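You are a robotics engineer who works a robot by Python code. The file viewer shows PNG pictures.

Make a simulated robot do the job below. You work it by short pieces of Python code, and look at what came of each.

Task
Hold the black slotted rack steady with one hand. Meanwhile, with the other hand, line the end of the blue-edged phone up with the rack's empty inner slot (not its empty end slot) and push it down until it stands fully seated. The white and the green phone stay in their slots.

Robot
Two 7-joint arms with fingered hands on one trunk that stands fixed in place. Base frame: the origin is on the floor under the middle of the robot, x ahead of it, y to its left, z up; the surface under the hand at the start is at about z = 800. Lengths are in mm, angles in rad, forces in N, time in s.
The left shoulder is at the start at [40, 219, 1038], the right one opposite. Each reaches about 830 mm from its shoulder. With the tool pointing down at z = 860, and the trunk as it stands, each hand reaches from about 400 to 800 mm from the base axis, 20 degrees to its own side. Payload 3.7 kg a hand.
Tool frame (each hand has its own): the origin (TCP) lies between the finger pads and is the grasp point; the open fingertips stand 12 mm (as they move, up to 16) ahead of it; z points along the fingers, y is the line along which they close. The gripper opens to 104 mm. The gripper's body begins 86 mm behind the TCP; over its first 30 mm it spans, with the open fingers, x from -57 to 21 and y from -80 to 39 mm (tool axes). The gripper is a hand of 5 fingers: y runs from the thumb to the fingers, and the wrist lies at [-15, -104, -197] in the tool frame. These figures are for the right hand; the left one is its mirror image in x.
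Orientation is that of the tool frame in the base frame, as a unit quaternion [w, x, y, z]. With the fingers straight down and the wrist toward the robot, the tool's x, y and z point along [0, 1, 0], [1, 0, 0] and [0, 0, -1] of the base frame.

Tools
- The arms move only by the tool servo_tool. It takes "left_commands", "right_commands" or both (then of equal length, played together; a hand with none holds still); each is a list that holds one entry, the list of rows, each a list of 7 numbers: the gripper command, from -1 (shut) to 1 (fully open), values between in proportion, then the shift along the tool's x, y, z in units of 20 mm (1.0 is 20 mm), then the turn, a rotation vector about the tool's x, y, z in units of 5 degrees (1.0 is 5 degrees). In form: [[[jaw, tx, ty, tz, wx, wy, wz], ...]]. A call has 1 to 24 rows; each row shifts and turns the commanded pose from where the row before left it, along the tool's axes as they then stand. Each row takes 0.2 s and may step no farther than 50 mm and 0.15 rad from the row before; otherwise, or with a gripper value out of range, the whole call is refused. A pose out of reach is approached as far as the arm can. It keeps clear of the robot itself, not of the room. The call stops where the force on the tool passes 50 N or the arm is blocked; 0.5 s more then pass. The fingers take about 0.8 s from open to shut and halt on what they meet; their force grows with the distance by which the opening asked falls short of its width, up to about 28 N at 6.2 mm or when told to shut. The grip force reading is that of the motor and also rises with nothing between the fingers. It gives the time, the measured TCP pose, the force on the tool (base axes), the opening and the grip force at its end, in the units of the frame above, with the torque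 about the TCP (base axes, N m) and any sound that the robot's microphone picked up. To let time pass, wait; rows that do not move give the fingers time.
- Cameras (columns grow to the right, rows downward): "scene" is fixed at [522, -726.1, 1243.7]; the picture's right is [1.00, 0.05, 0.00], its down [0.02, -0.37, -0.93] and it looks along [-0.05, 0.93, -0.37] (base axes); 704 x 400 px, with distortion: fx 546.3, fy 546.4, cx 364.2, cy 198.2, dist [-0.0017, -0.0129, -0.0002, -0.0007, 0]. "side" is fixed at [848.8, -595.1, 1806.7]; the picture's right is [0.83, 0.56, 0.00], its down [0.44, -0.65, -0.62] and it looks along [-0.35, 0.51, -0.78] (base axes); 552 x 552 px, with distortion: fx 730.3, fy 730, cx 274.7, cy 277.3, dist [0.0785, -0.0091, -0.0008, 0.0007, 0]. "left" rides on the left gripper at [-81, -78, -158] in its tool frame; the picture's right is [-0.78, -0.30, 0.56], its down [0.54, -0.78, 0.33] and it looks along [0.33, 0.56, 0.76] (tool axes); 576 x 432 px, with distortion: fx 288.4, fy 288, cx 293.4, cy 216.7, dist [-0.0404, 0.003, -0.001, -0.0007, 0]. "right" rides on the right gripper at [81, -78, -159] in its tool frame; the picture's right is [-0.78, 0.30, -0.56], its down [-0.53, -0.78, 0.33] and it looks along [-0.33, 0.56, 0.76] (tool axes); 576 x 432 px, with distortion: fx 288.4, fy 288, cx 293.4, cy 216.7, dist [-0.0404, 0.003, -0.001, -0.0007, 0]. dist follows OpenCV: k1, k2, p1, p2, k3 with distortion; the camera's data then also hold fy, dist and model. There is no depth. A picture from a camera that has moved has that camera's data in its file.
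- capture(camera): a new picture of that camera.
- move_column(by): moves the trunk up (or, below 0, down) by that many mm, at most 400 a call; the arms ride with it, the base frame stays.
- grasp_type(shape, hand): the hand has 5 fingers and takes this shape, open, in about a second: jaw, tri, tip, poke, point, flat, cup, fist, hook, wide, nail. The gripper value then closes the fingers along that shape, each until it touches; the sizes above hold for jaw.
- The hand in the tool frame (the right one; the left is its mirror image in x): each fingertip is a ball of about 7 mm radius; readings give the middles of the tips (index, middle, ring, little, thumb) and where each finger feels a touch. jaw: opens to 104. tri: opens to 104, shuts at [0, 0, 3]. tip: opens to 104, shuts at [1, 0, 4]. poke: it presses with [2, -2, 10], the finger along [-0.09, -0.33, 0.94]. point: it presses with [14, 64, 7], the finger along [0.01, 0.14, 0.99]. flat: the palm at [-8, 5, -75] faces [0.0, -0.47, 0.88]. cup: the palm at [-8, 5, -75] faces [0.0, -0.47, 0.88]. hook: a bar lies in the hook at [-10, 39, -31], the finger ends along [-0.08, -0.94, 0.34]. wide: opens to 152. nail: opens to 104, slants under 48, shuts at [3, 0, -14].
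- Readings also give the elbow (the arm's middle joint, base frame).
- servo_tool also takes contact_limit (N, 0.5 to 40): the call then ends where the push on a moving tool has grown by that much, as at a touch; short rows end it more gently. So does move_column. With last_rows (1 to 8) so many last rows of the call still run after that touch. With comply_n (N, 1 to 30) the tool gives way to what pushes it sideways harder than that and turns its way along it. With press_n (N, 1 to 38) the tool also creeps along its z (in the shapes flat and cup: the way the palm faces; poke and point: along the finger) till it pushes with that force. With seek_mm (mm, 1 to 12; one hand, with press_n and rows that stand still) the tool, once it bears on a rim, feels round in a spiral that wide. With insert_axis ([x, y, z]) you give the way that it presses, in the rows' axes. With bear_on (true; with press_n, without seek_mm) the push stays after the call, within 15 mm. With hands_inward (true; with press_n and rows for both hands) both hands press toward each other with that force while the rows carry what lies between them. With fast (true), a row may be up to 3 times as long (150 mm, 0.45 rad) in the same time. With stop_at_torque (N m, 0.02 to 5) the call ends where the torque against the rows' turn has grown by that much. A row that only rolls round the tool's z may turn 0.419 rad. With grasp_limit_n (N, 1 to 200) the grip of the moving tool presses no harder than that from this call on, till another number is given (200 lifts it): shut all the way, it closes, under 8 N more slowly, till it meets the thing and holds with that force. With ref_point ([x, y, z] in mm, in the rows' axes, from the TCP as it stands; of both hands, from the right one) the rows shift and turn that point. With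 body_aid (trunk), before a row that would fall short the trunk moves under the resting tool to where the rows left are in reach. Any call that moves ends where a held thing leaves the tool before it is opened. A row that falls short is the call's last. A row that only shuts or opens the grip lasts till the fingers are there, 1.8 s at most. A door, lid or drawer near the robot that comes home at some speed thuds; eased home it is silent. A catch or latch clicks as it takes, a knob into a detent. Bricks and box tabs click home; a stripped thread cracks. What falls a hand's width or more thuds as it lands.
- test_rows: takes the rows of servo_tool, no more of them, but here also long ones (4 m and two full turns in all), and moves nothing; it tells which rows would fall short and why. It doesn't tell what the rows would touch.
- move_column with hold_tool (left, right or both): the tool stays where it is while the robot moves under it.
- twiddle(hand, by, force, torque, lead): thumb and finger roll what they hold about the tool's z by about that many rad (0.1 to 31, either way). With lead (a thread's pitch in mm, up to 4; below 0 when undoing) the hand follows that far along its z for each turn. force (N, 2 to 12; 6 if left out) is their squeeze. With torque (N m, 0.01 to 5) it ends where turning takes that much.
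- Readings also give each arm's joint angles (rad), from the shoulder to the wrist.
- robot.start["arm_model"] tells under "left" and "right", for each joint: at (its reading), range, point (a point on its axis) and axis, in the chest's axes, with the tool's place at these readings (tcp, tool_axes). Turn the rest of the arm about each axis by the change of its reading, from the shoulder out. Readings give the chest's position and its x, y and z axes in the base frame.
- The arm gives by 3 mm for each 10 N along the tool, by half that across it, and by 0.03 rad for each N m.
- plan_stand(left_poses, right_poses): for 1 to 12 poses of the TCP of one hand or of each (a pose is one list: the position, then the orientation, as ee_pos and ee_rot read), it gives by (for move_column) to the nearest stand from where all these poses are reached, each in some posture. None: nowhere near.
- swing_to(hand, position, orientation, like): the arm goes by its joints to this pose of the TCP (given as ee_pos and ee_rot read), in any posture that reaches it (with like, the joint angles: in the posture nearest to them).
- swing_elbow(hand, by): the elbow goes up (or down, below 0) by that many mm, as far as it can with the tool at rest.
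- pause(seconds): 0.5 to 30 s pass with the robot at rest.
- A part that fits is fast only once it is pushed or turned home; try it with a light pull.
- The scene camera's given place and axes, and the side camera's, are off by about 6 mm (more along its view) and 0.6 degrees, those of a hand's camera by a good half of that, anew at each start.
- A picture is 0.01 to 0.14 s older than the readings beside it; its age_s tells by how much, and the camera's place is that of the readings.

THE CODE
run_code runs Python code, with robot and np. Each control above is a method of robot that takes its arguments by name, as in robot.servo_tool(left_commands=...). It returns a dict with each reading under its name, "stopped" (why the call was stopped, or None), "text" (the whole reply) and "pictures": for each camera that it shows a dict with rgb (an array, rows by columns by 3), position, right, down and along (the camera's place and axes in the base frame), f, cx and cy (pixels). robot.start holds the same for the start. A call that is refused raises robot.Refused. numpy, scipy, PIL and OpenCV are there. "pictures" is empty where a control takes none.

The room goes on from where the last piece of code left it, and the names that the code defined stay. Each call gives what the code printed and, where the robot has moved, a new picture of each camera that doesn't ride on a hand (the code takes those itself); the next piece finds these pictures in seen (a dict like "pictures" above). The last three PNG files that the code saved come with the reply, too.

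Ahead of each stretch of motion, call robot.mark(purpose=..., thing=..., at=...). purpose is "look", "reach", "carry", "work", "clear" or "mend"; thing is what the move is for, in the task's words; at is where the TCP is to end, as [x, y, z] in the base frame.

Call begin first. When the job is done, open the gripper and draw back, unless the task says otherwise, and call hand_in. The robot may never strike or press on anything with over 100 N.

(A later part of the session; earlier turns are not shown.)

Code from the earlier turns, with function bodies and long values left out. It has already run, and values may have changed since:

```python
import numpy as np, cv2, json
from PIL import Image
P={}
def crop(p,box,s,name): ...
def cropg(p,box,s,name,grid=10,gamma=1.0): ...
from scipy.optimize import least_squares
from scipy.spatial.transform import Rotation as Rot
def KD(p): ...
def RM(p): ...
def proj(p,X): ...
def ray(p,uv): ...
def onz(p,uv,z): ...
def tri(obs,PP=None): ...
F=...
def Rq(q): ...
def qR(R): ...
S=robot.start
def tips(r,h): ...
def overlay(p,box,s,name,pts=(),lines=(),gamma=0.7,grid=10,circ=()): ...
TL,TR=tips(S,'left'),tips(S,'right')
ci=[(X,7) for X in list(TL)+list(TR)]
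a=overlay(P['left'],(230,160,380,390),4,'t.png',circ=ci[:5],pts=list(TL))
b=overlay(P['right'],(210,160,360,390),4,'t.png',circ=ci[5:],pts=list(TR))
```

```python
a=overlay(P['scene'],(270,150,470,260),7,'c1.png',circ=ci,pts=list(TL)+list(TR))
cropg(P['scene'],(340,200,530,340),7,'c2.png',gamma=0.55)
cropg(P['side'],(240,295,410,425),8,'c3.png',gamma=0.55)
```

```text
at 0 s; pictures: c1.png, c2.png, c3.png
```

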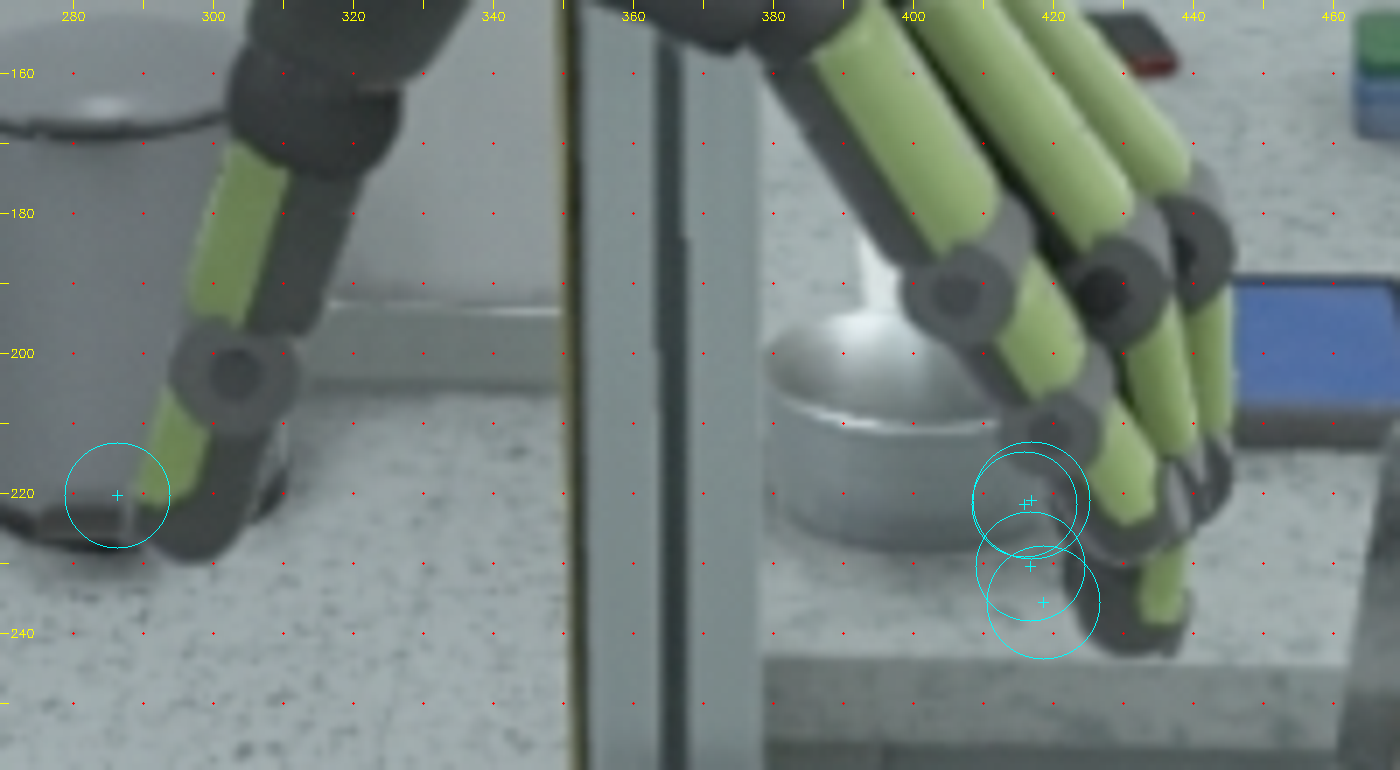

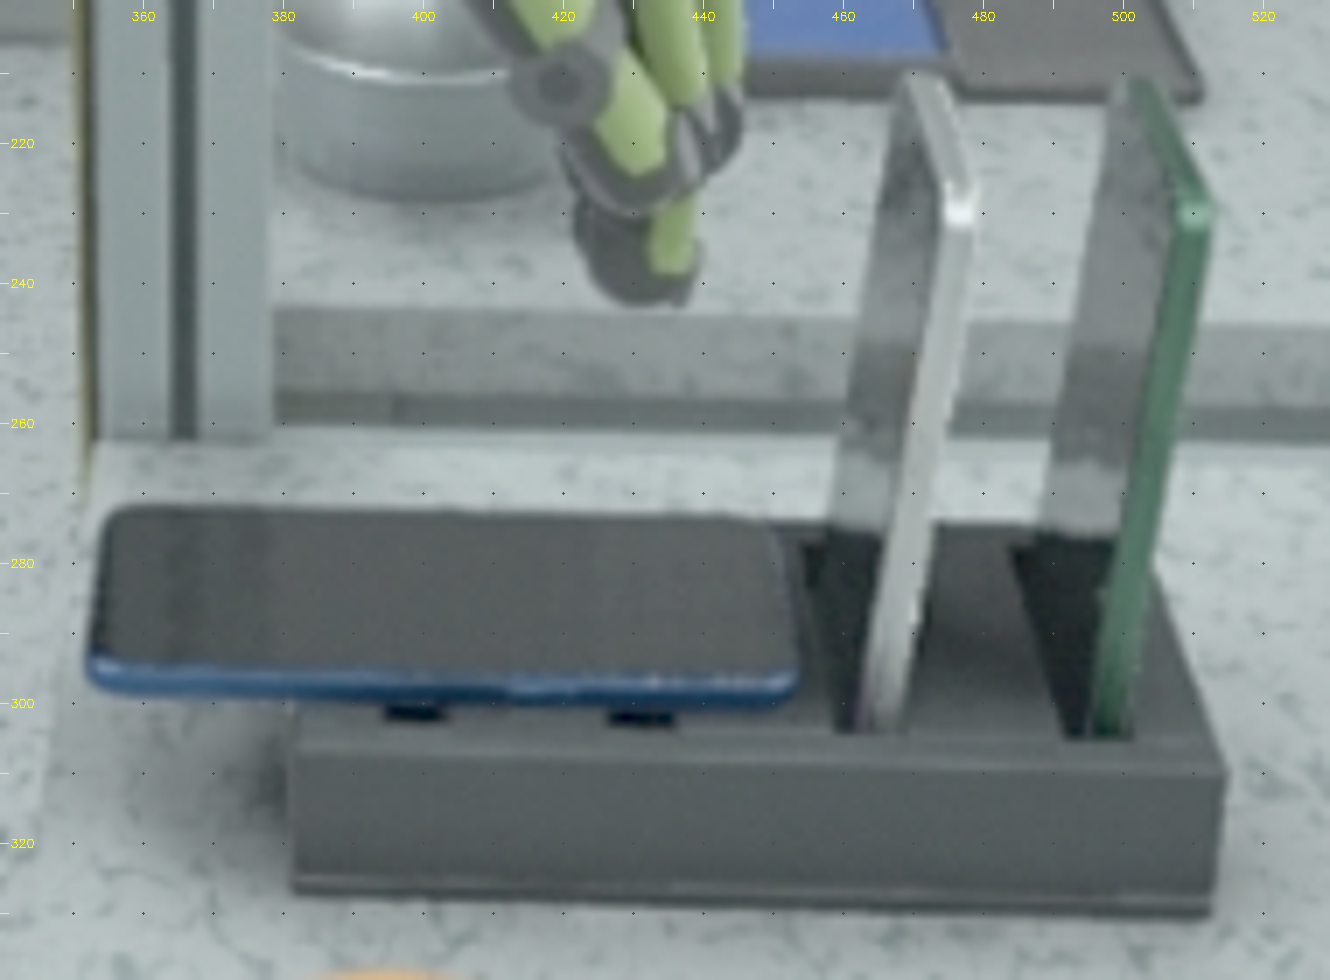

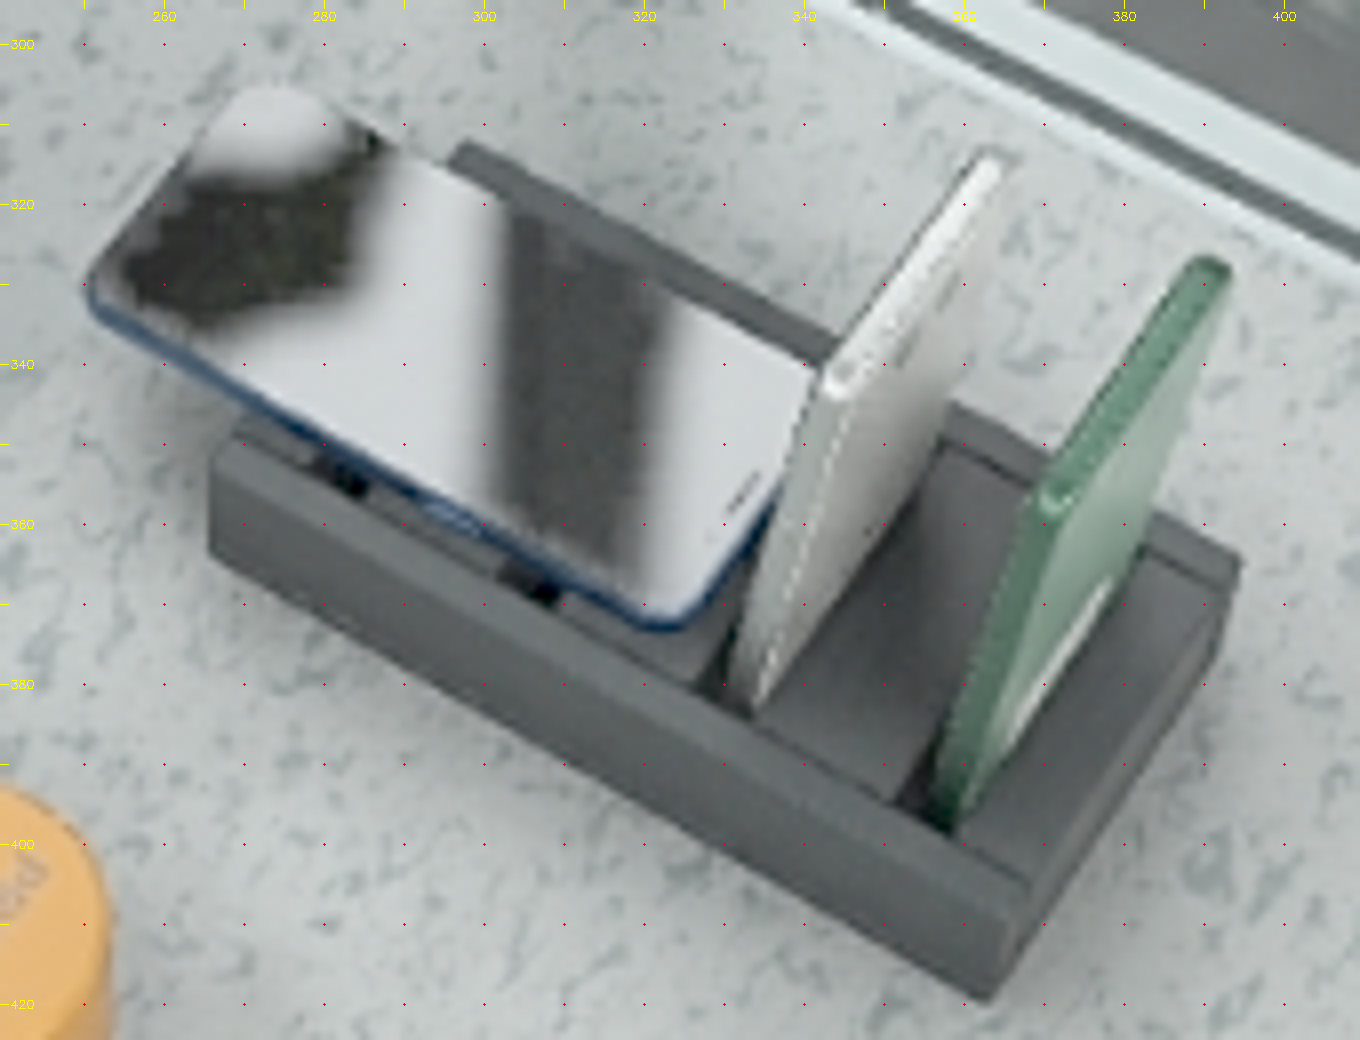

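```python
def adj(p,d):
    q=dict(p); R=RM(p); R2=Rot.from_rotvec(d[3:6]).as_matrix()@R
    q['position']=p['position']+R.T@d[:3]; q['right'],q['down'],q['along']=R2; return q
cams=['scene','side','left','right']
nomR=np.array([[6,59,3],[-11,59,4],[-28,60,0],[-43,57,-19],[0,-60,2.]]); nomL=nomR*[-1,1,1]
TR=np.array(S['right_ee_pos'])+nomR@Rq(S['right_ee_rot']).T; TL=np.array(S['left_ee_pos'])+nomL@Rq(S['left_ee_rot']).T
known=[('scene',TR[4],(297,222.5),1),('scene',TR[2],(430.5,235.5),1),('scene',TR[3],(429.5,222.5),1),
('side',TL[0],(277,170.8),1),('side',TL[4],(215.8,139.2),1),('side',TR[3],(182.5,405),1),('side',TR[2],(193.5,405),1),
('left',TL[0],(288,197.5),3),('left',TL[1],(272,208.5),3),('left',TL[2],(254,216.5),3),('left',TL[4],(340,362),4),
('right',TR[0],(299,199),3),('right',TR[1],(314.5,211),3),('right',TR[2],(333,220),3),('right',TR[4],(245,365.5),4)]
def rackpt(m,u,v,w):
    x0,y0,z0,yaw=m[:4]; c,s=np.cos(yaw),np.sin(yaw); return np.array([x0+c*u-s*v,y0+s*u+c*v,z0+w])
# m: x0,y0,z0,yaw,L,W,H,wall,s0,pitch,sw
def rpts(m):
    L,W,H,wall,s0,pit,sw=m[4:11]
    d={'NRb':(0,-W/2,0),'NRt':(0,-W/2,H),'FRb':(L,-W/2,0),'FRt':(L,-W/2,H),'NLt':(0,W/2,H),'FLt':(L,W/2,H),'NLb':(0,W/2,0),'FLb':(L,W/2,0),
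    'NRi':(0,-W/2+wall,H),'FRi':(L,-W/2+wall,H),'FLi':(L,W/2-wall,H),'NLi':(0,W/2-wall,H)}
    for i in range(4):
        d[f's{i}n']=(s0+i*pit-sw/2,-W/2+wall,H); d[f's{i}f']=(s0+i*pit+sw/2,-W/2+wall,H)
    return {k:rackpt(m,*v) for k,v in d.items()}
RO={'NRb':dict(scene=(381.3,327.3),side=(265.6,363.7),left=(458.7,147.3),right=(44.5,219.3)),
'NRt':dict(scene=(380.7,306.7),side=(265.6,352.3),left=(455.7,134),right=(41.5,210.7)),
'FRb':dict(scene=(512.5,330.8),side=(363,420),right=(136.5,124.5)),
'FRt':dict(scene=(514.7,309.7),side=(365.8,409.5),right=(139.3,112)),
'NLt':dict(side=(297.8,312),left=(393,173.5)),
'NLb':dict(left=(400,183.8)),
'FLt':dict(side=(394.7,364.3),left=(345,104)),
'FRi':dict(side=(368.3,405.3),right=(132.5,107.5)),
'NRi':dict(right=(32.5,204.5),left=(449,137.5)),
's0n':dict(scene=(394.5,302.5)),'s0f':dict(scene=(403.3,302.5),side=(284.3,356.5)),
's1n':dict(scene=(426.3,303.3),right=(71.7,164.3)),'s1f':dict(scene=(436,303.5),side=(307.8,370.5)),
's2n':dict(scene=(459,304.2),side=(326,380.5)),'s3n':dict(scene=(491.5,305.2),side=(351,394.7)),'s3f':dict(scene=(501.5,305.3))}
RO['s0n']['right']=(44,192.3)
FO={'whiteTR':dict(scene=(476.8,229),side=(344,342.3),left=(375.5,36.5),right=(108,62)),
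'greenTR':dict(scene=(510.3,229.3),side=(371,356.5),left=(361.5,24),right=(134,43)),
'orangeTop':dict(scene=(395.5,355),side=(233.5,409.5),left=(535,61),right=(150,240))}
del FO['orangeTop']
fk=list(FO)
def res(x,rep=False):
    r=[];PP={}
    for i,c in enumerate(cams):
        d=x[6*i:6*i+6]; PP[c]=adj(P[c],d); k=1 if i<2 else .55
        r+=list(d[:3]/(np.array([4,4,7])*k))+list(d[3:]/(0.007*k))
    m=x[24:35]; rp=rpts(m)
    for c,X,uv,s in known:
        e=(proj(PP[c],X)[0]-uv); r+=list(e/s)
        if rep: print('tip',c,e)
    for k,o in RO.items():
        for c,uv in o.items():
            e=(proj(PP[c],rp[k])[0]-uv); r+=list(e/0.6)
            if rep: print(k,c,e)
    for j,k in enumerate(fk):
        for c,uv in FO[k].items():
            e=proj(PP[c],x[35+3*j:38+3*j])[0]-uv; r+=list(e/1.2)
            if rep: print(k,c,e)
    return np.array(r) if not rep else PP
x0=np.concatenate([np.zeros(24),[500,-45,803,0.02,180,90,33,8,22,44,12],[622,-74,948,665,-74,948]])
sol=least_squares(res,x0,loss='soft_l1',x_scale='jac'); x=sol.x
PC=res(x,True); print(x[:24].reshape(4,6)); m=x[24:35]; print(m,x[35:])
J=sol.jac; print(np.sqrt(np.diag(np.linalg.inv(J.T@J)))[24:])
CAL={c:x[6*i:6*i+6].copy() for i,c in enumerate(cams)}
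```

```text
tip scene [-1.11  -0.477]
tip scene [0.493 0.564]
tip scene [-0.176  0.082]
tip side [ 0.04  -0.167]
tip side [-0.234 -1.004]
tip side [-0.205  0.242]
tip side [ 0.341 -0.189]
tip left [ 0.206 -0.604]
tip left [0.552 0.608]
tip left [-0.505  1.202]
tip left [-1.145 -3.087]
tip right [-0.834  0.293]
tip right [-0.625  0.538]
tip right [-0.     0.168]
tip right [ 2.133 -1.648]
NRb scene [ 0.35  -0.319]
NRb side [ 0.104 -0.05 ]
NRb left [-0.047 -0.511]
NRb right [0.183 0.496]
NRt scene [ 1.143 -0.591]
NRt side [-0.018  0.09 ]
NRt left [ 0.045 -0.28 ]
NRt right [-0.248 -1.208]
FRb scene [-0.144 -0.054]
FRb side [-0.161  0.003]
FRb right [-0.179  0.44 ]
FRt scene [ 0.046 -0.021]
FRt side [-0.769 -0.089]
FRt right [ 0.556 -0.967]
NLt side [-0.093  0.067]
NLt left [0.663 0.691]
NLb left [0.04 0.24]
FLt side [0.002 0.062]
FLt left [-0.304 -0.022]
FRi side [-0.094 -0.721]
FRi right [ 0.827 -0.959]
NRi right [-0.7   -0.034]
NRi left [-0.022  0.64 ]
s0n scene [-0.253  0.09 ]
s0n right [-0.195  0.34 ]
s0f scene [0.067 0.333]
s0f side [0.233 0.398]
s1n scene [0.207 0.149]
s1n right [0.881 0.265]
s1f scene [-0.317  0.193]
s1f side [0.653 0.012]
s2n scene [-0.038  0.111]
s2n side [0.016 0.016]
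s3n scene [ 0.109 -0.027]
s3n side [0.145 0.143]
s3f scene [-0.607  0.117]
whiteTR scene [ 0.209 -0.635]
whiteTR side [0.053 0.377]
whiteTR left [-0.837 -0.383]
whiteTR right [-0.37   1.225]
greenTR scene [-0.161 -0.238]
greenTR side [-0.042  0.542]
greenTR left [-1.152 -0.462]
greenTR right [-0.295  0.622]
[[-7.611  0.624  3.663 -0.003  0.004 -0.003]
 [ 1.696  1.274 -0.688  0.    -0.005 -0.   ]
 [-4.474  2.655 -1.236  0.003  0.002  0.004]
 [ 3.918  2.14   0.388  0.002 -0.006 -0.001]]
[501.136 -42.277 803.426  -0.001 177.414  93.234  33.382   9.605  22.907
  43.888  12.434] [623.047 -72.03  947.    665.579 -71.552 946.686]
[0.944 1.232 1.863 0.004 0.797 0.693 0.704 0.441 0.545 0.304 0.622 1.343
 1.422 1.797 1.436 1.505 1.754]
at 0 s; pictures: none, as the robot has not moved
```

```python
def rrect(c,ax,ay,L,W,r,n=5):
    pts=[]
    for k,(sx,sy) in enumerate([(1,1),(-1,1),(-1,-1),(1,-1)]):
        for t in np.linspace(0,np.pi/2,n)+k*np.pi/2:
            pts.append(np.array(c)+np.array(ax)*(sx*(L/2-r)+r*np.cos(t))+np.array(ay)*(sy*(W/2-r)+r*np.sin(t)))
    return pts+[pts[0]]
def racklines(m):
    L,W,H,wall,s0,pit,sw=m[4:11]; ls=[]
    for w in (0,H): ls.append([rackpt(m,u,v,w) for u,v in [(0,-W/2),(L,-W/2),(L,W/2),(0,W/2),(0,-W/2)]])
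    for i in range(4):
        a=s0+i*pit; ls.append([rackpt(m,u,v,H) for u,v in [(a-sw/2,-W/2+wall),(a+sw/2,-W/2+wall),(a+sw/2,W/2-wall),(a-sw/2,W/2-wall),(a-sw/2,-W/2+wall)]])
    return ls
ph=[rrect([532,-43,z],[1,0,0],[0,1,0],142,68,8) for z in (837.5,844.5)]
a=overlay(PC['left'],(330,60,480,200),5,'t.png',lines=ph+racklines(m)[:2],grid=0)
b=overlay(PC['right'],(0,90,150,230),5,'t.png',lines=ph+racklines(m)[:2],grid=0)
c=overlay(PC['scene'],(330,230,480,340),5,'t.png',lines=ph+racklines(m)[:2],grid=0)
d=overlay(PC['side'],(230,285,380,395),5,'t.png',lines=ph+racklines(m)[:2],grid=0)
Image.fromarray(np.vstack([np.hstack([a,b]),np.hstack([c,d])])).save('c1.png')
env=[[(450,-500,803),(450,135,803)],[(450,95,803),(490,95,803),(490,135,803),(450,135,803),(450,95,803)],[(450,95,803),(450,95,1150)],[(490,95,803),(490,95,1150)]]
a=overlay(PC['left'],(0,0,576,432),2,'c2.png',lines=env,grid=0)
env2=[[(450,-450,803),(450,-60,803)]]
a=overlay(PC['right'],(0,130,400,432),2,'t.png',lines=env2,grid=0)
b=overlay(PC['side'],(100,200,400,502),2,'t.png',lines=env,grid=0)
Image.fromarray(np.hstack([a,b])).save('c3.png')
```

```text
at 0 s; pictures: c2.png, t.png, c3.png
```

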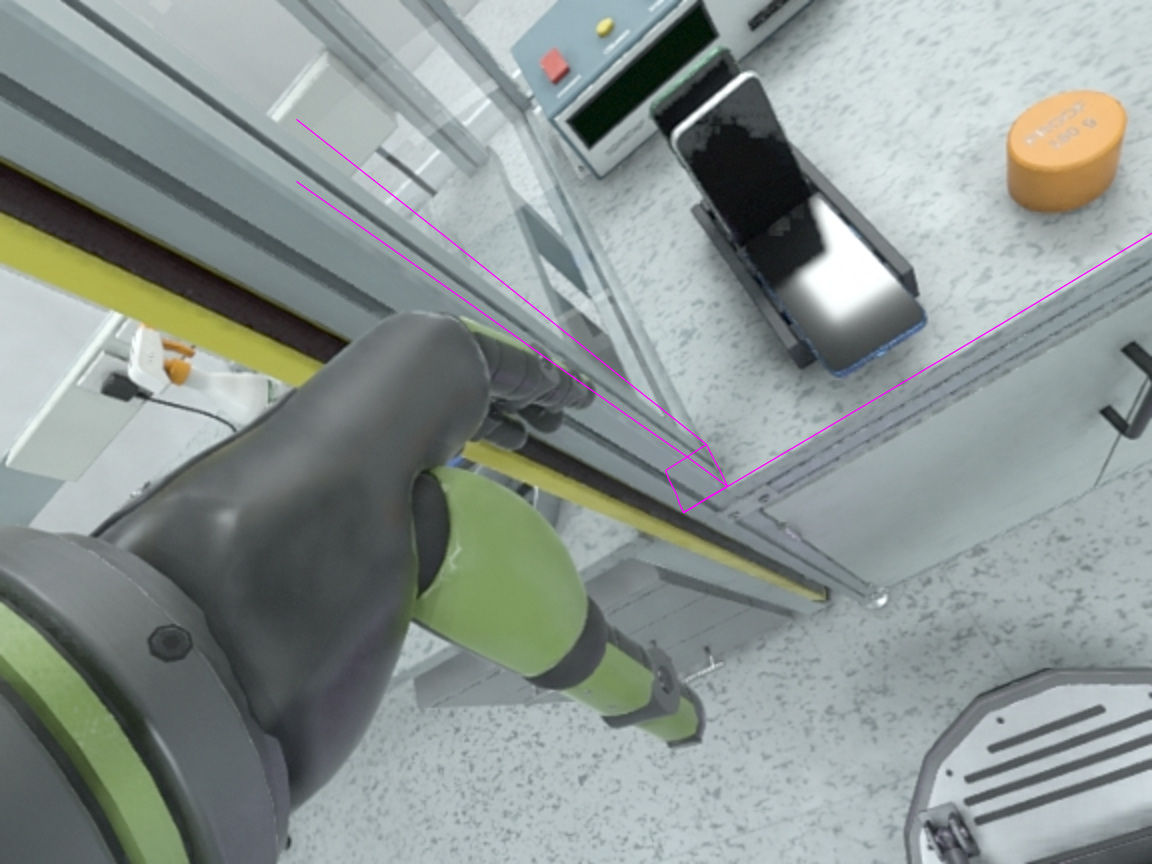

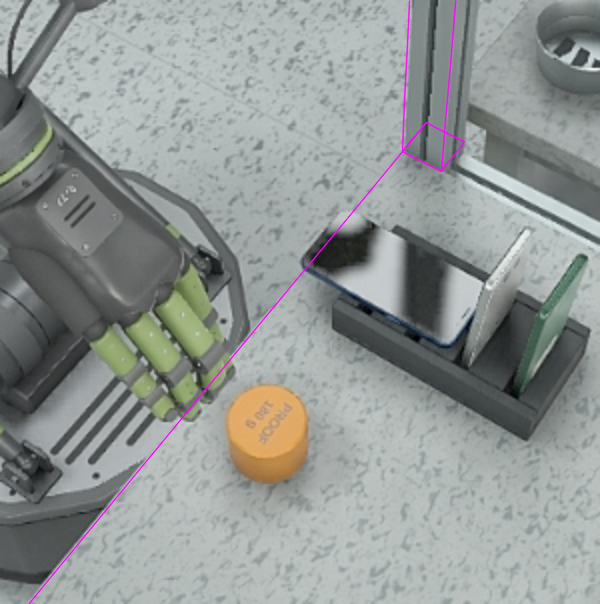

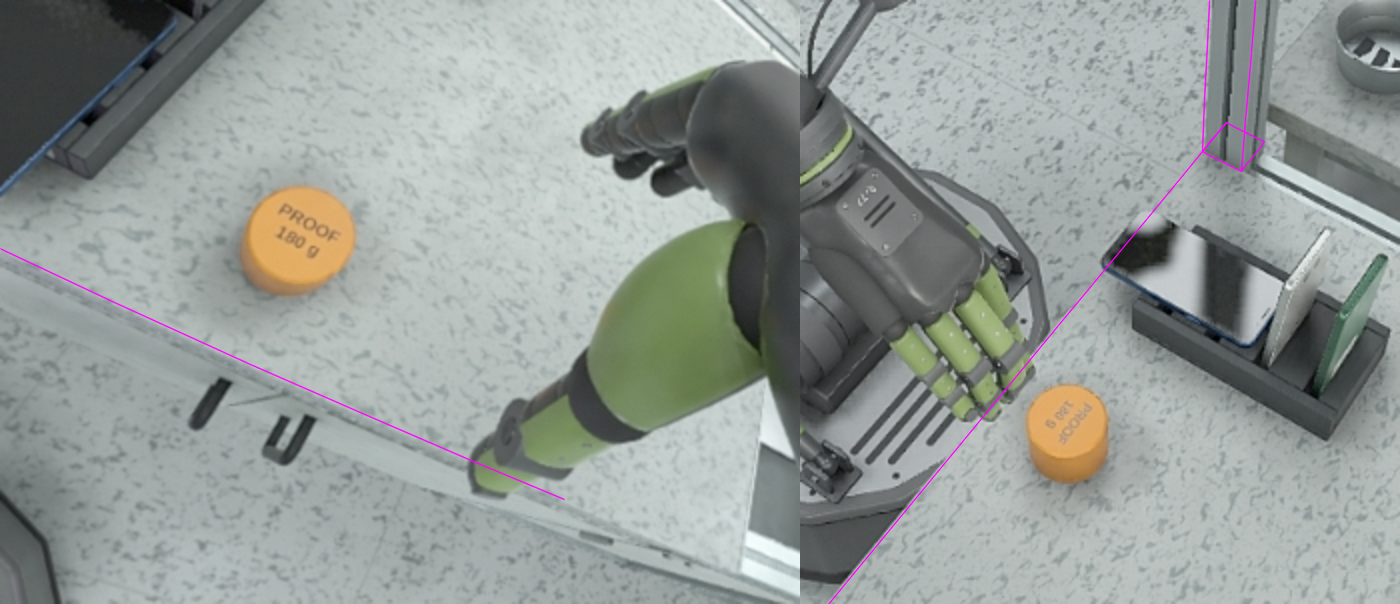

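View /workdir/runs/start0/c1.png

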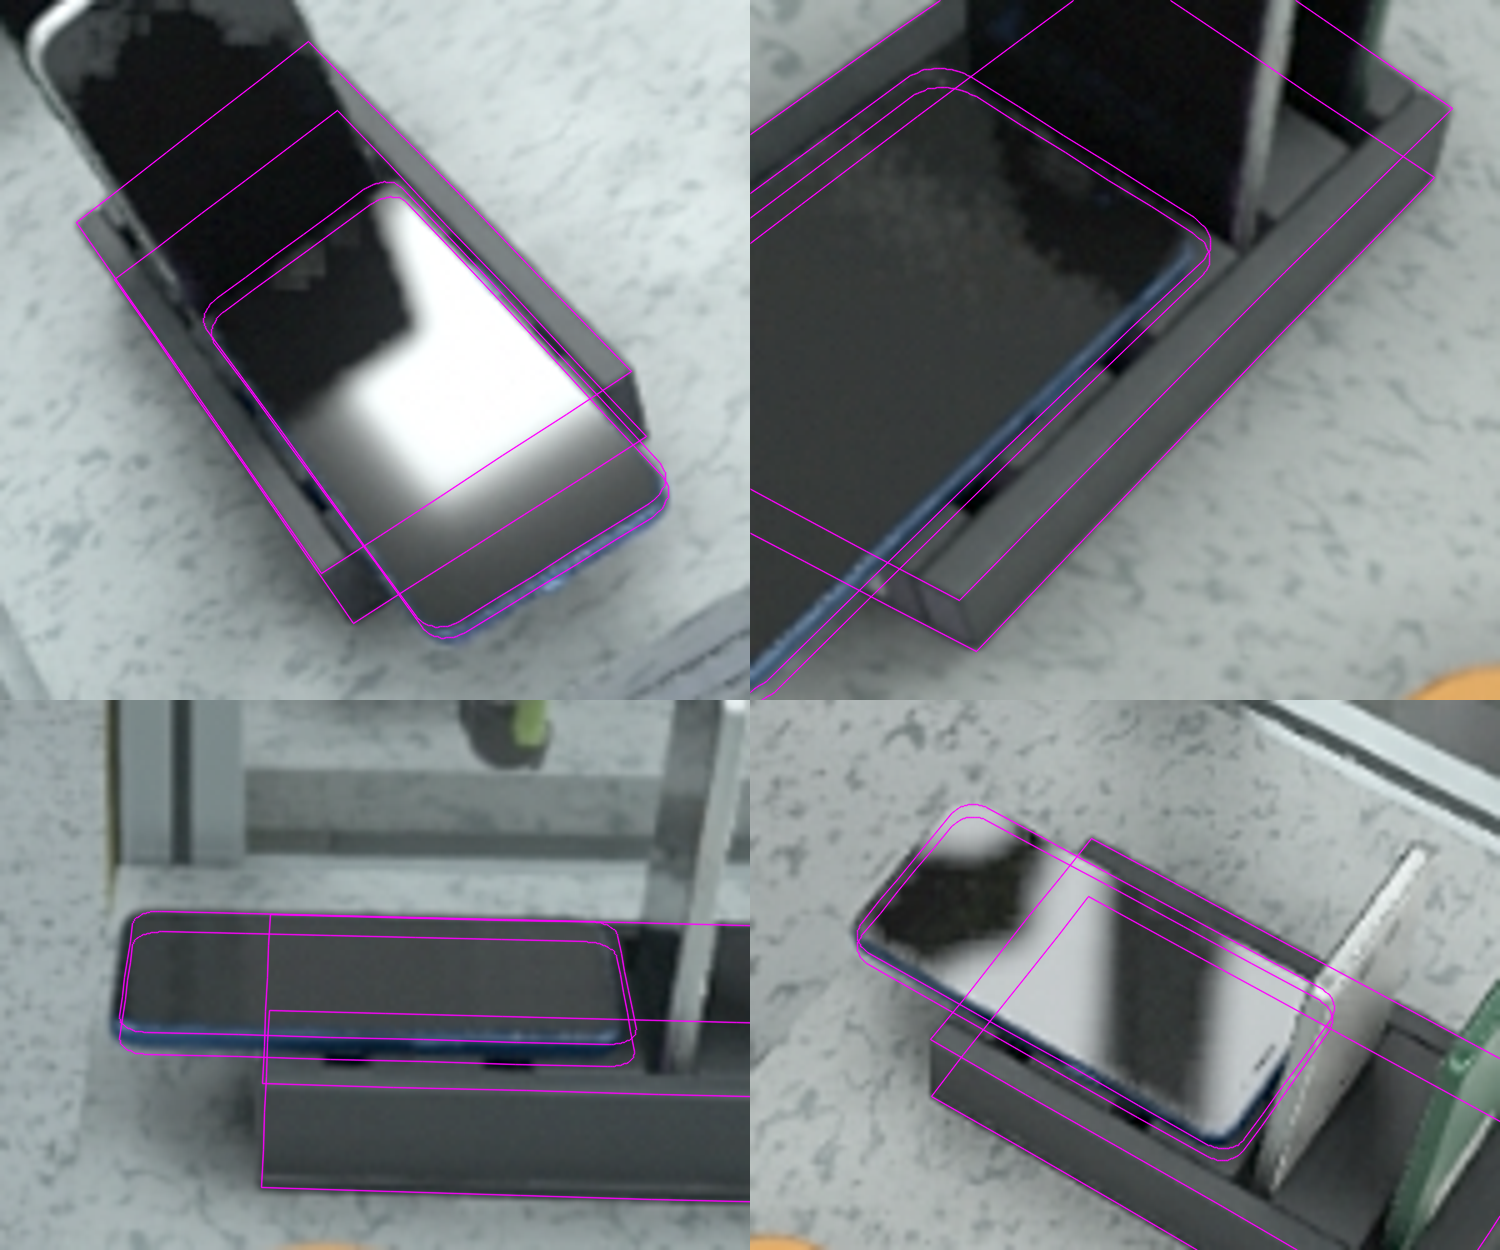

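```python
from scipy.spatial.transform import Slerp
from scipy.interpolate import CubicSpline, PchipInterpolator
Rdown=np.array([[0,1,0],[1,0,0],[0,0,-1.]]).T
def Ry(d): return Rot.from_euler('y',d,degrees=True).as_matrix()
def Rz(d): return Rot.from_euler('z',d,degrees=True).as_matrix()
def Rx(d): return Rot.from_euler('x',d,degrees=True).as_matrix()
def pose(r,h): return np.array(r[h+'_ee_pos'],float),Rq(r[h+'_ee_rot'])
def torows(p0,R0,poses,jaws):
    rows=[];p,R=p0,R0
    if np.isscalar(jaws): jaws=[jaws]*len(poses)
    for (q,Q),j in zip(poses,jaws):
        t=R.T@(np.array(q)-p)/20; w=np.degrees(Rot.from_matrix(R.T@Q).as_rotvec())/5
        rows.append([float(j)]+[float(v) for v in t]+[float(v) for v in w]); p,R=np.array(q),Q
    return rows
def chk(rows):
    a=np.array(rows); return len(a),(np.linalg.norm(a[:,1:4],axis=1).max()*20).round(1),np.radians(np.linalg.norm(a[:,4:],axis=1).max()*5).round(3)
def ease(n,k=0.6):
    t=np.arange(1,n+1)/n; return (1-k)*t+k*(3*t**2-2*t**3)
def path(keys,n,k=0.6):
    ts=[a[0] for a in keys]; ps=PchipInterpolator(ts,np.array([a[1] for a in keys],float)); sl=Slerp(ts,Rot.from_matrix(np.array([a[2] for a in keys])))
    return [(ps(t),sl(min(t,1)).as_matrix()) for t in ease(n,k)]
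def jw(w): return w/52-1
pR,RR=pose(S,'right'); pL,RL=pose(S,'left')
Rg=Ry(-82)@Rdown
print(Rg)
keys=[(0,pR,RR),(0.5,(440,-160,945),Ry(-41)@Rdown),(1,(420,-42,855),Rg)]
rows=torows(pR,RR,path(keys,16),jw(36)); print(chk(rows))
print(robot.test_rows(right_commands=[rows])['text'])
more=[(np.array([483,-42,842.]),Rg),(np.array([470,-42,880.]),Rg),(np.array([490,-42,945.]),Ry(-45)@Rdown),(np.array([568,-42,985.]),Rdown),(np.array([568,-42,925.]),Rdown)]
rows2=torows(pR,RR,path(keys,16)+more,jw(36))
print(robot.test_rows(right_commands=[rows2])['text'])
RLh=Ry(-50)@Rz(-90)@Rdown; print(RLh)
rowsL=torows(pL,RL,path([(0,pL,RL),(0.7,(450,-30,880),RLh),(1,(520,-42,822),RLh)],20),1); print(chk(rowsL))
print(robot.test_rows(left_commands=[rowsL])['text'])
```

```text
[[ 0.     0.139  0.99 ]
 [ 1.     0.     0.   ]
 [ 0.     0.99  -0.139]]
(16, np.float64(24.8), np.float64(0.116))
right hand would fall short: row 7, 8, 9, 10, 11, 12, 13, 14, 15, 16 (row 7: joint 4 at its end (1 is at the shoulder); short by 18.0 mm and 0.087 rad; another posture of the arm reaches the last pose; with body_aid the robot looks for a place from which the rows are in reach)
right fingertips at the last pose, as now bent (base frame): [[431.0, -35.0, 914.0], [432.0, -52.0, 915.0], [428.0, -69.0, 916.0], [409.0, -84.0, 916.0], [414.0, -41.0, 799.0]]
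right hand would fall short: row 7, 8, 9, 10, 11, 12, 13, 14, 15, 16, 17, 18, 19 (row 7: joint 4 at its end (1 is at the shoulder); short by 18.0 mm and 0.087 rad; another posture of the arm reaches the last pose; with body_aid the robot looks for a place from which the rows are in reach)
right fingertips at the last pose, as now bent (base frame): [[626.0, -35.0, 925.0], [627.0, -52.0, 924.0], [627.0, -69.0, 928.0], [625.0, -84.0, 947.0], [509.0, -41.0, 925.0]]
[[ 0.643  0.     0.766]
 [ 0.    -1.     0.   ]
 [ 0.766  0.    -0.643]]
(20, np.float64(20.4), np.float64(0.162))
every row is in reach
left fingertips at the last pose, as now bent (base frame): [[518.0, -100.0, 817.0], [529.0, -101.0, 829.0], [537.0, -102.0, 845.0], [532.0, -98.0, 868.0], [521.0, 17.0, 822.0]]
at 0 s; pictures: scene, side
```

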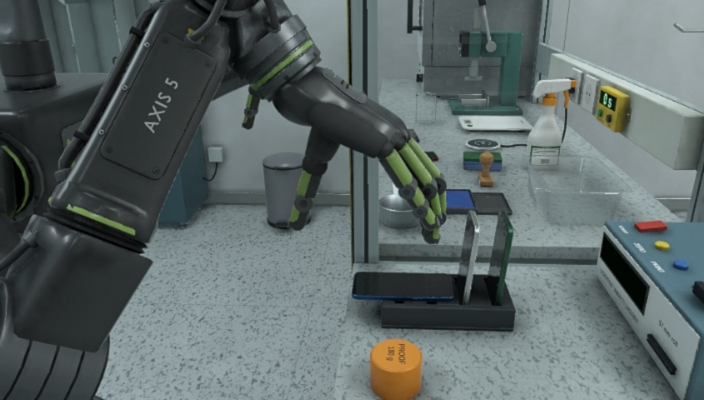

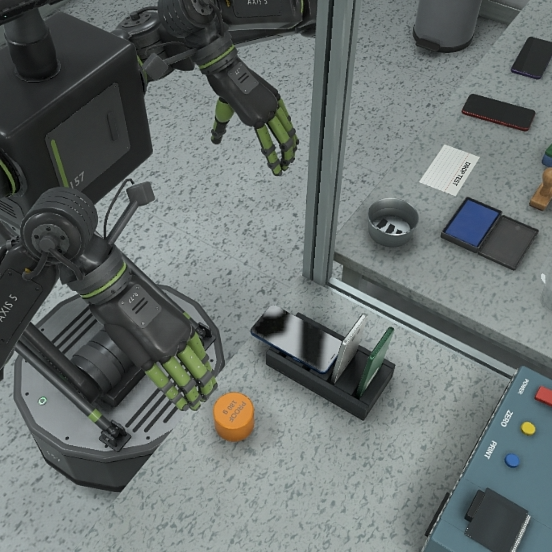

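```python
AM=S['arm_model']; CH=np.array(S['chest position']); CA=np.array(S['chest axes']).T
def fk(h,q,dz=0):
    a=AM[h]; R=np.eye(3); t=np.zeros(3); pts=[]
    for i in range(7):
        p=np.array(a['point'][i]); ax=np.array(a['axis'][i]); ax=ax/np.linalg.norm(ax)
        pts.append(R@p+t)
        Ri=Rot.from_rotvec(ax*(q[i]-a['at'][i])).as_matrix()
        t=t+R@(p-Ri@p); R=R@Ri
    T=R@np.array(a['tcp'])+t; RT=R@np.array(a['tool_axes']).T
    f=lambda v:CA@v+CH+[0,0,dz]
    return f(T),CA@RT,np.array([f(v) for v in pts])
def ik(h,p,R,q0,dz=0,w=0.02):
    lo,hi=np.array(AM[h]['range']).T
    def r(q):
        T,Q,_=fk(h,q,dz); return np.concatenate([(T-p)/10,Rot.from_matrix(Q@R.T).as_rotvec()*30,w*(q-q0)*10])
    s=least_squares(r,np.clip(q0,lo+1e-4,hi-1e-4),bounds=(lo,hi)); T,Q,pts=fk(h,s.x,dz)
    return s.x,np.linalg.norm(T-p),np.linalg.norm(Rot.from_matrix(Q@R.T).as_rotvec()),pts
q=np.array(S['right_joint angles'])
for e in (1.83,2.0,2.2,2.4,2.513):
    qq=q.copy();qq[3]=e;pts=fk('right',qq)[2];print(e,np.linalg.norm(pts[5]-pts[1]))
for p,R in path(keys,16)+more:
    q,e1,e2,pts=ik('right',p,R,q); print(p.round(),q.round(2),round(e1,1),round(e2,3),pts[3].round(),pts[5].round())
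q=np.array(S['left_joint angles'])
for p,R in path([(0,pL,RL),(0.7,(450,-30,880),RLh),(1,(520,-42,822),RLh)],10):
    q,e1,e2,pts=ik('left',p,R,q); print(p.round(),q.round(2),round(e1,1),round(e2,3),pts[3].round(),pts[5].round())
```

```text
1.83 404.1229568923116
2.0 363.80982482443704
2.2 313.08654300966595
2.4 259.3091900993252
2.513 227.7965052522153
[ 483. -268. 1037.] [ 1.37  0.82 -0.57  1.9   1.08 -1.96  0.69] 0.0 0.0 [ 263. -444. 1009.] [ 370. -283. 1230.]
[ 478. -258. 1028.] [ 1.31  0.84 -0.56  2.01  1.05 -1.92  0.74] 0.0 0.0 [ 257. -448.  998.] [ 353. -273. 1213.]
[ 472. -245. 1017.] [ 1.25  0.86 -0.55  2.12  1.   -1.87  0.81] 0.0 0.0 [ 249. -453.  986.] [ 333. -260. 1192.]
[ 465. -231. 1004.] [ 1.18  0.88 -0.56  2.25  0.91 -1.82  0.88] 0.0 0.0 [ 241. -456.  973.] [ 311. -246. 1166.]
[ 458. -215.  990.] [ 1.1   0.88 -0.58  2.37  0.78 -1.78  0.95] 0.0 0.0 [ 234. -457.  958.] [ 288. -230. 1135.]
[ 451. -197.  976.] [ 1.02  0.88 -0.64  2.48  0.59 -1.74  1.03] 0.0 0.0 [ 229. -455.  942.] [ 267. -212. 1101.]
[ 445. -179.  960.] [ 0.91  0.78 -0.68  2.51  0.34 -1.73  1.  ] 13.9 0.021 [ 234. -434.  907.] [ 263. -192. 1070.]
[ 440. -160.  945.] [ 0.73  0.64 -0.7   2.51 -0.   -1.67  0.91] 28.1 0.027 [ 226. -397.  853.] [ 261. -166. 1029.]
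[ 436. -141.  930.] [ 0.5   0.53 -0.76  2.51 -0.39 -1.51  0.86] 28.8 0.021 [ 188. -368.  800.] [ 245. -142.  977.]
[ 431. -123.  915.] [ 0.32  0.5  -0.83  2.51 -0.69 -1.34  0.91] 15.3 0.019 [ 144. -358.  772.] [ 222. -129.  937.]
[ 428. -105.  902.] [ 0.24  0.51 -0.92  2.5  -0.92 -1.25  1.02] 0.0 0.0 [ 120. -362.  765.] [ 205. -120.  908.]
[425. -88. 889.] [ 0.2   0.5  -1.    2.4  -1.15 -1.18  1.16] 0.0 0.0 [ 108. -357.  760.] [ 202. -103.  873.]
[423. -73. 878.] [ 0.19  0.48 -1.06  2.3  -1.35 -1.16  1.31] 0.0 0.0 [ 104. -351.  756.] [203. -88. 842.]
[421. -60. 868.] [ 0.19  0.46 -1.11  2.2  -1.5  -1.17  1.43] 0.0 0.0 [ 105. -344.  753.] [205. -75. 815.]
[421. -50. 860.] [ 0.2   0.44 -1.15  2.12 -1.61 -1.19  1.52] 0.0 0.0 [ 108. -337.  751.] [207. -65. 794.]
[420. -42. 855.] [ 0.21  0.42 -1.17  2.06 -1.69 -1.21  1.58] 0.0 0.0 [ 111. -332.  749.] [210. -57. 779.]
[483. -42. 842.] [ 0.32  0.38 -1.11  1.88 -1.62 -1.15  1.7 ] 0.0 0.0 [ 144. -321.  755.] [273. -57. 766.]
[470. -42. 880.] [ 0.33  0.39 -1.1   2.02 -1.55 -1.13  1.55] 0.0 0.0 [ 144. -323.  756.] [260. -57. 804.]
[490. -42. 945.] [ 0.7   0.2  -0.87  2.29 -0.43 -1.65  0.77] 0.0 0.0 [ 252. -267.  807.] [ 277.  -57. 1011.]
[568. -42. 985.] [ 1.14 -0.4  -0.07  1.49 -0.35 -2.01  0.11] 0.9 0.002 [312. -94. 933.] [ 464.  -57. 1182.]
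[568. -42. 925.] [ 0.96 -0.39 -0.11  1.56 -0.35 -1.92  0.12] 0.0 0.0 [291. -96. 888.] [ 464.  -57. 1122.]
[ 354.   72. 1030.] [ 1.86  0.51 -1.1   2.24  1.44 -1.96  1.49] 0.0 0.0 [ 311.  358. 1127.] [ 241.   89. 1222.]
[ 363.   52. 1008.] [ 1.83  0.47 -1.17  2.29  1.29 -1.88  1.35] 0.0 0.0 [ 319.  347. 1119.] [ 238.   75. 1192.]
[377.  30. 982.] [ 1.79  0.45 -1.28  2.33  1.11 -1.76  1.16] 0.0 0.0 [ 326.  339. 1106.] [ 239.   63. 1155.]
[394.   8. 953.] [ 1.74  0.45 -1.41  2.35  0.91 -1.59  0.93] 0.0 0.0 [ 330.  338. 1091.] [ 247.   58. 1114.]
[415. -11. 923.] [ 1.69  0.47 -1.54  2.33  0.73 -1.36  0.67] 0.0 0.0 [ 329.  346. 1075.] [ 264.   60. 1073.]
[437. -25. 895.] [ 1.67  0.52 -1.67  2.28  0.6  -1.09  0.39] 0.0 0.0 [ 325.  358. 1063.] [ 291.   68. 1036.]
[460. -33. 870.] [ 1.64  0.53 -1.76  2.19  0.53 -0.9   0.23] 0.0 0.0 [ 324.  361. 1055.] [ 318.   71. 1008.]
[484. -38. 848.] [ 1.6   0.5  -1.78  2.08  0.49 -0.83  0.2 ] 0.0 0.0 [ 328.  354. 1041.] [342.  66. 987.]
[505. -41. 832.] [ 1.57  0.48 -1.79  1.99  0.47 -0.76  0.18] 0.0 0.0 [ 330.  348. 1032.] [364.  63. 971.]
[520. -42. 822.] [ 1.55  0.47 -1.8   1.93  0.47 -0.72  0.17] 0.0 0.0 [ 332.  344. 1027.] [379.  62. 960.]
at 0 s; pictures: none, as the robot has not moved
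```

```python
Rg=Ry(-84)@Rdown
keys=[(0,pR,RR),(0.5,(497,-120,950),Ry(-40)@Rdown),(0.78,(462,-58,890),Ry(-68)@Rdown),(1,(428,-42,848),Rg)]
pp=path(keys,15)
q=np.array(S['right_joint angles'])
for p,R in pp:
    q,e1,e2,pts=ik('right',p,R,q); print(p.round(),q.round(2),round(e1,1),round(e2,3),pts[3].round(),pts[5].round(),(p+R@[0,-30,8]).round())
rows=torows(pR,RR,pp,jw(34)); print(chk(rows))
print(robot.test_rows(right_commands=[rows])['text'])
more=[(np.array([483,-42,842.]),Rg),(np.array([470,-42,870.]),Rg),(np.array([490,-42,945.]),Ry(-45)@Rdown),(np.array([568,-42,975.]),Rdown),(np.array([568,-42,925.]),Rdown)]
print(robot.test_rows(right_commands=[torows(pR,RR,pp+more,jw(34))])['text'])
```

```text
[ 489. -262. 1038.] [ 1.37  0.8  -0.59  1.89  1.07 -1.96  0.69] 0.0 0.0 [ 268. -439. 1010.] [ 375. -277. 1230.] [ 459. -262. 1028.]
[ 491. -245. 1029.] [ 1.34  0.79 -0.6   1.97  1.01 -1.91  0.74] 0.0 0.0 [ 268. -437. 1000.] [ 365. -260. 1213.] [ 462. -245. 1018.]
[ 493. -225. 1019.] [ 1.29  0.78 -0.62  2.06  0.93 -1.86  0.81] 0.0 0.0 [ 268. -434.  988.] [ 352. -240. 1192.] [ 465. -225. 1005.]
[ 495. -202. 1006.] [ 1.23  0.76 -0.65  2.16  0.81 -1.81  0.88] 0.0 0.0 [ 269. -430.  974.] [ 338. -217. 1164.] [ 469. -202.  989.]
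[ 496. -179.  991.] [ 1.17  0.74 -0.72  2.25  0.64 -1.76  0.95] 0.0 0.0 [ 269. -424.  958.] [ 323. -194. 1132.] [ 472. -179.  972.]
[ 497. -155.  976.] [ 1.11  0.71 -0.81  2.33  0.43 -1.72  1.02] 0.0 0.0 [ 270. -415.  939.] [ 308. -170. 1095.] [ 475. -155.  954.]
[ 497. -131.  959.] [ 1.04  0.67 -0.92  2.37  0.18 -1.68  1.09] 0.0 0.0 [ 268. -404.  918.] [ 296. -146. 1055.] [ 478. -131.  934.]
[ 496. -109.  941.] [ 0.96  0.63 -1.06  2.39 -0.12 -1.63  1.15] 0.0 0.0 [ 263. -393.  894.] [ 283. -124. 1009.] [ 480. -109.  914.]
[486. -87. 922.] [ 0.88  0.59 -1.21  2.37 -0.46 -1.59  1.23] 0.0 0.0 [ 254. -381.  868.] [ 266. -102.  958.] [474. -87. 894.]
[473. -68. 904.] [ 0.8   0.56 -1.36  2.32 -0.78 -1.57  1.32] 0.0 0.0 [ 243. -370.  847.] [250. -83. 908.] [465. -68. 874.]
[461. -57. 888.] [ 0.75  0.54 -1.47  2.24 -1.04 -1.56  1.41] 0.0 0.0 [ 233. -364.  832.] [239. -72. 863.] [457. -57. 858.]
[451. -50. 875.] [ 0.71  0.52 -1.53  2.16 -1.2  -1.57  1.49] 0.0 0.0 [ 227. -358.  822.] [232. -65. 830.] [450. -50. 844.]
[441. -45. 863.] [ 0.68  0.5  -1.59  2.09 -1.33 -1.59  1.55] 0.0 0.0 [ 222. -353.  815.] [227. -60. 802.] [443. -45. 832.]
[434. -43. 854.] [ 0.67  0.49 -1.62  2.03 -1.43 -1.61  1.6 ] 0.0 0.0 [ 218. -350.  810.] [223. -58. 780.] [437. -43. 823.]
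[428. -42. 848.] [ 0.65  0.48 -1.65  1.99 -1.49 -1.63  1.63] 0.0 0.0 [ 215. -348.  806.] [221. -57. 765.] [433. -42. 817.]
(15, np.float64(30.4), np.float64(0.149))
every row is in reach
right fingertips at the last pose, as now bent (base frame): [[437.0, -35.0, 907.0], [438.0, -52.0, 908.0], [434.0, -69.0, 909.0], [415.0, -84.0, 909.0], [424.0, -41.0, 791.0]]
every row is in reach
right fingertips at the last pose, as now bent (base frame): [[626.0, -35.0, 924.0], [627.0, -52.0, 923.0], [627.0, -69.0, 927.0], [625.0, -84.0, 946.0], [509.0, -41.0, 925.0]]
at 0 s; pictures: scene, side
```

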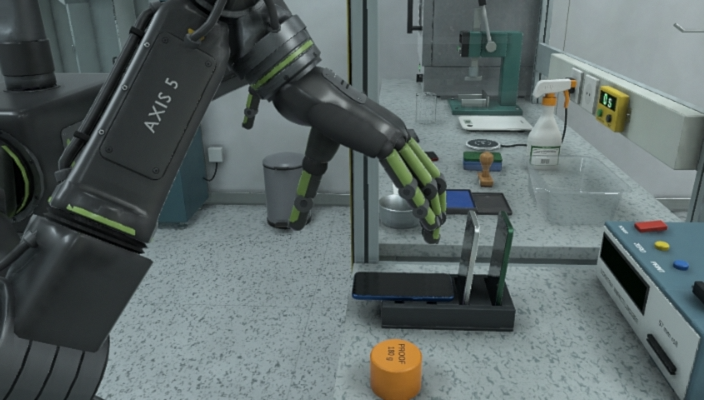

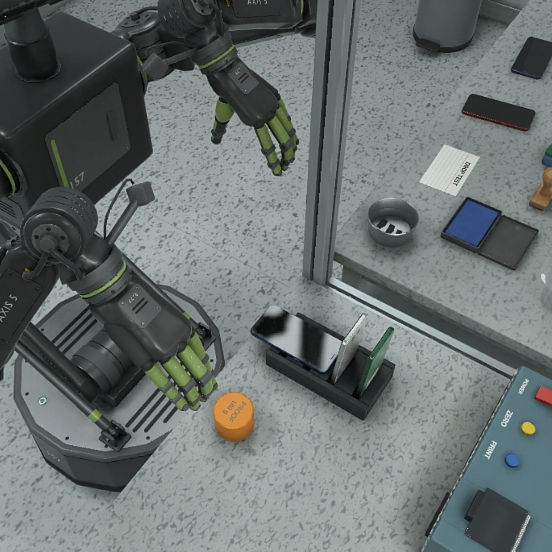

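```python
keys=[(0,pR,RR),(0.5,(488,-112,958),Ry(-40)@Rdown),(0.78,(440,-54,895),Ry(-68)@Rdown),(1,(426,-42,848),Rg)]
pp=path(keys,16)
print([ (p+R@[0,-30,10]).round().tolist() for p,R in pp[8:]])
rows=torows(pR,RR,pp,[jw(w) for w in np.interp(np.arange(16),[0,8],[98,32])]); print(chk(rows))
t=robot.test_rows(right_commands=[rows])['text']; print(t)
if 'every row' in t:
    robot.mark(purpose='reach',thing='blue-edged phone',at=[426,-42,848])
    r=robot.servo_tool(right_commands=[rows]); print(r['text'])
    def cap(c): return adj(robot.capture(camera=c)['pictures'][c],CAL[c])
    Q={c:cap(c) for c in cams}
    Image.fromarray(np.hstack([Q['left']['rgb'],Q['right']['rgb']])).save('h.png')
    ci=[(X,7) for X in tips(r,'right')]
    overlay(Q['scene'],(200,210,420,390),6,'c1.png',circ=ci)
```

```text
[[467.0, -92.0, 912.0], [454.0, -73.0, 892.0], [442.0, -59.0, 874.0], [437.0, -52.0, 858.0], [434.0, -47.0, 844.0], [433.0, -44.0, 833.0], [432.0, -42.0, 824.0], [433.0, -42.0, 817.0]]
(16, np.float64(31.4), np.float64(0.141))
every row is in reach
right fingertips at the last pose, as now bent (base frame): [[435.0, -35.0, 907.0], [436.0, -52.0, 908.0], [432.0, -69.0, 909.0], [413.0, -84.0, 909.0], [422.0, -41.0, 791.0]]
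time_s: 4.3
left_ee_pos: [350.5, 87.5, 1042.9]
left_ee_rot: [-0.001, 0.707, 0.708, 0.0]
left_ft_force: [1.0, 0.4, 0.2]
left_ft_torque: [-0.04, 0.0, 0.0]
left_grip_width: 103.5
left_finger_force: 0.0
left_shape: jaw
left_fingertips: [[-5.4, 57.6, 2.9], [11.3, 59.7, 4.5], [27.8, 60.1, 0.0], [42.7, 57.2, -17.8], [0.0, -58.9, 1.2]]
left_joint angles: [1.88, 0.543, -1.051, 2.201, 1.529, -2.011, 1.574]
left_elbow: [305.6, 367.7, 1129.1]
right_ee_pos: [426.7, -41.2, 849.4]
right_ee_rot: [0.473, 0.526, 0.526, 0.473]
right_ft_force: [1.0, 0.5, 0.1]
right_ft_torque: [0.01, -0.03, -0.03]
right_grip_width: 30.0
right_finger_force: 0.0
right_shape: jaw
right_fingertips: [[6.5, 22.9, 4.0], [-11.4, 23.5, 3.2], [-26.9, 23.9, 0.2], [-42.5, 26.3, -12.3], [-1.7, -23.9, 3.0]]
right_joint angles: [0.712, 0.473, -1.714, 2.005, -1.461, -1.691, 1.627]
right_elbow: [229.9, -346.4, 813.9]
right joints allow a turn about the tool's z of: [2.094, -4.189]
trunk travel left (down, up): [-275.0, 196.0]
chest position: [0.7, -1.3, 1036.2]
chest axes: [[1.0, 0.0, -0.0009], [0.0, 1.0, -0.0001], [0.0009, 0.0001, 1.0]]
at 4 s; pictures: scene, side, h.png, c1.png
```

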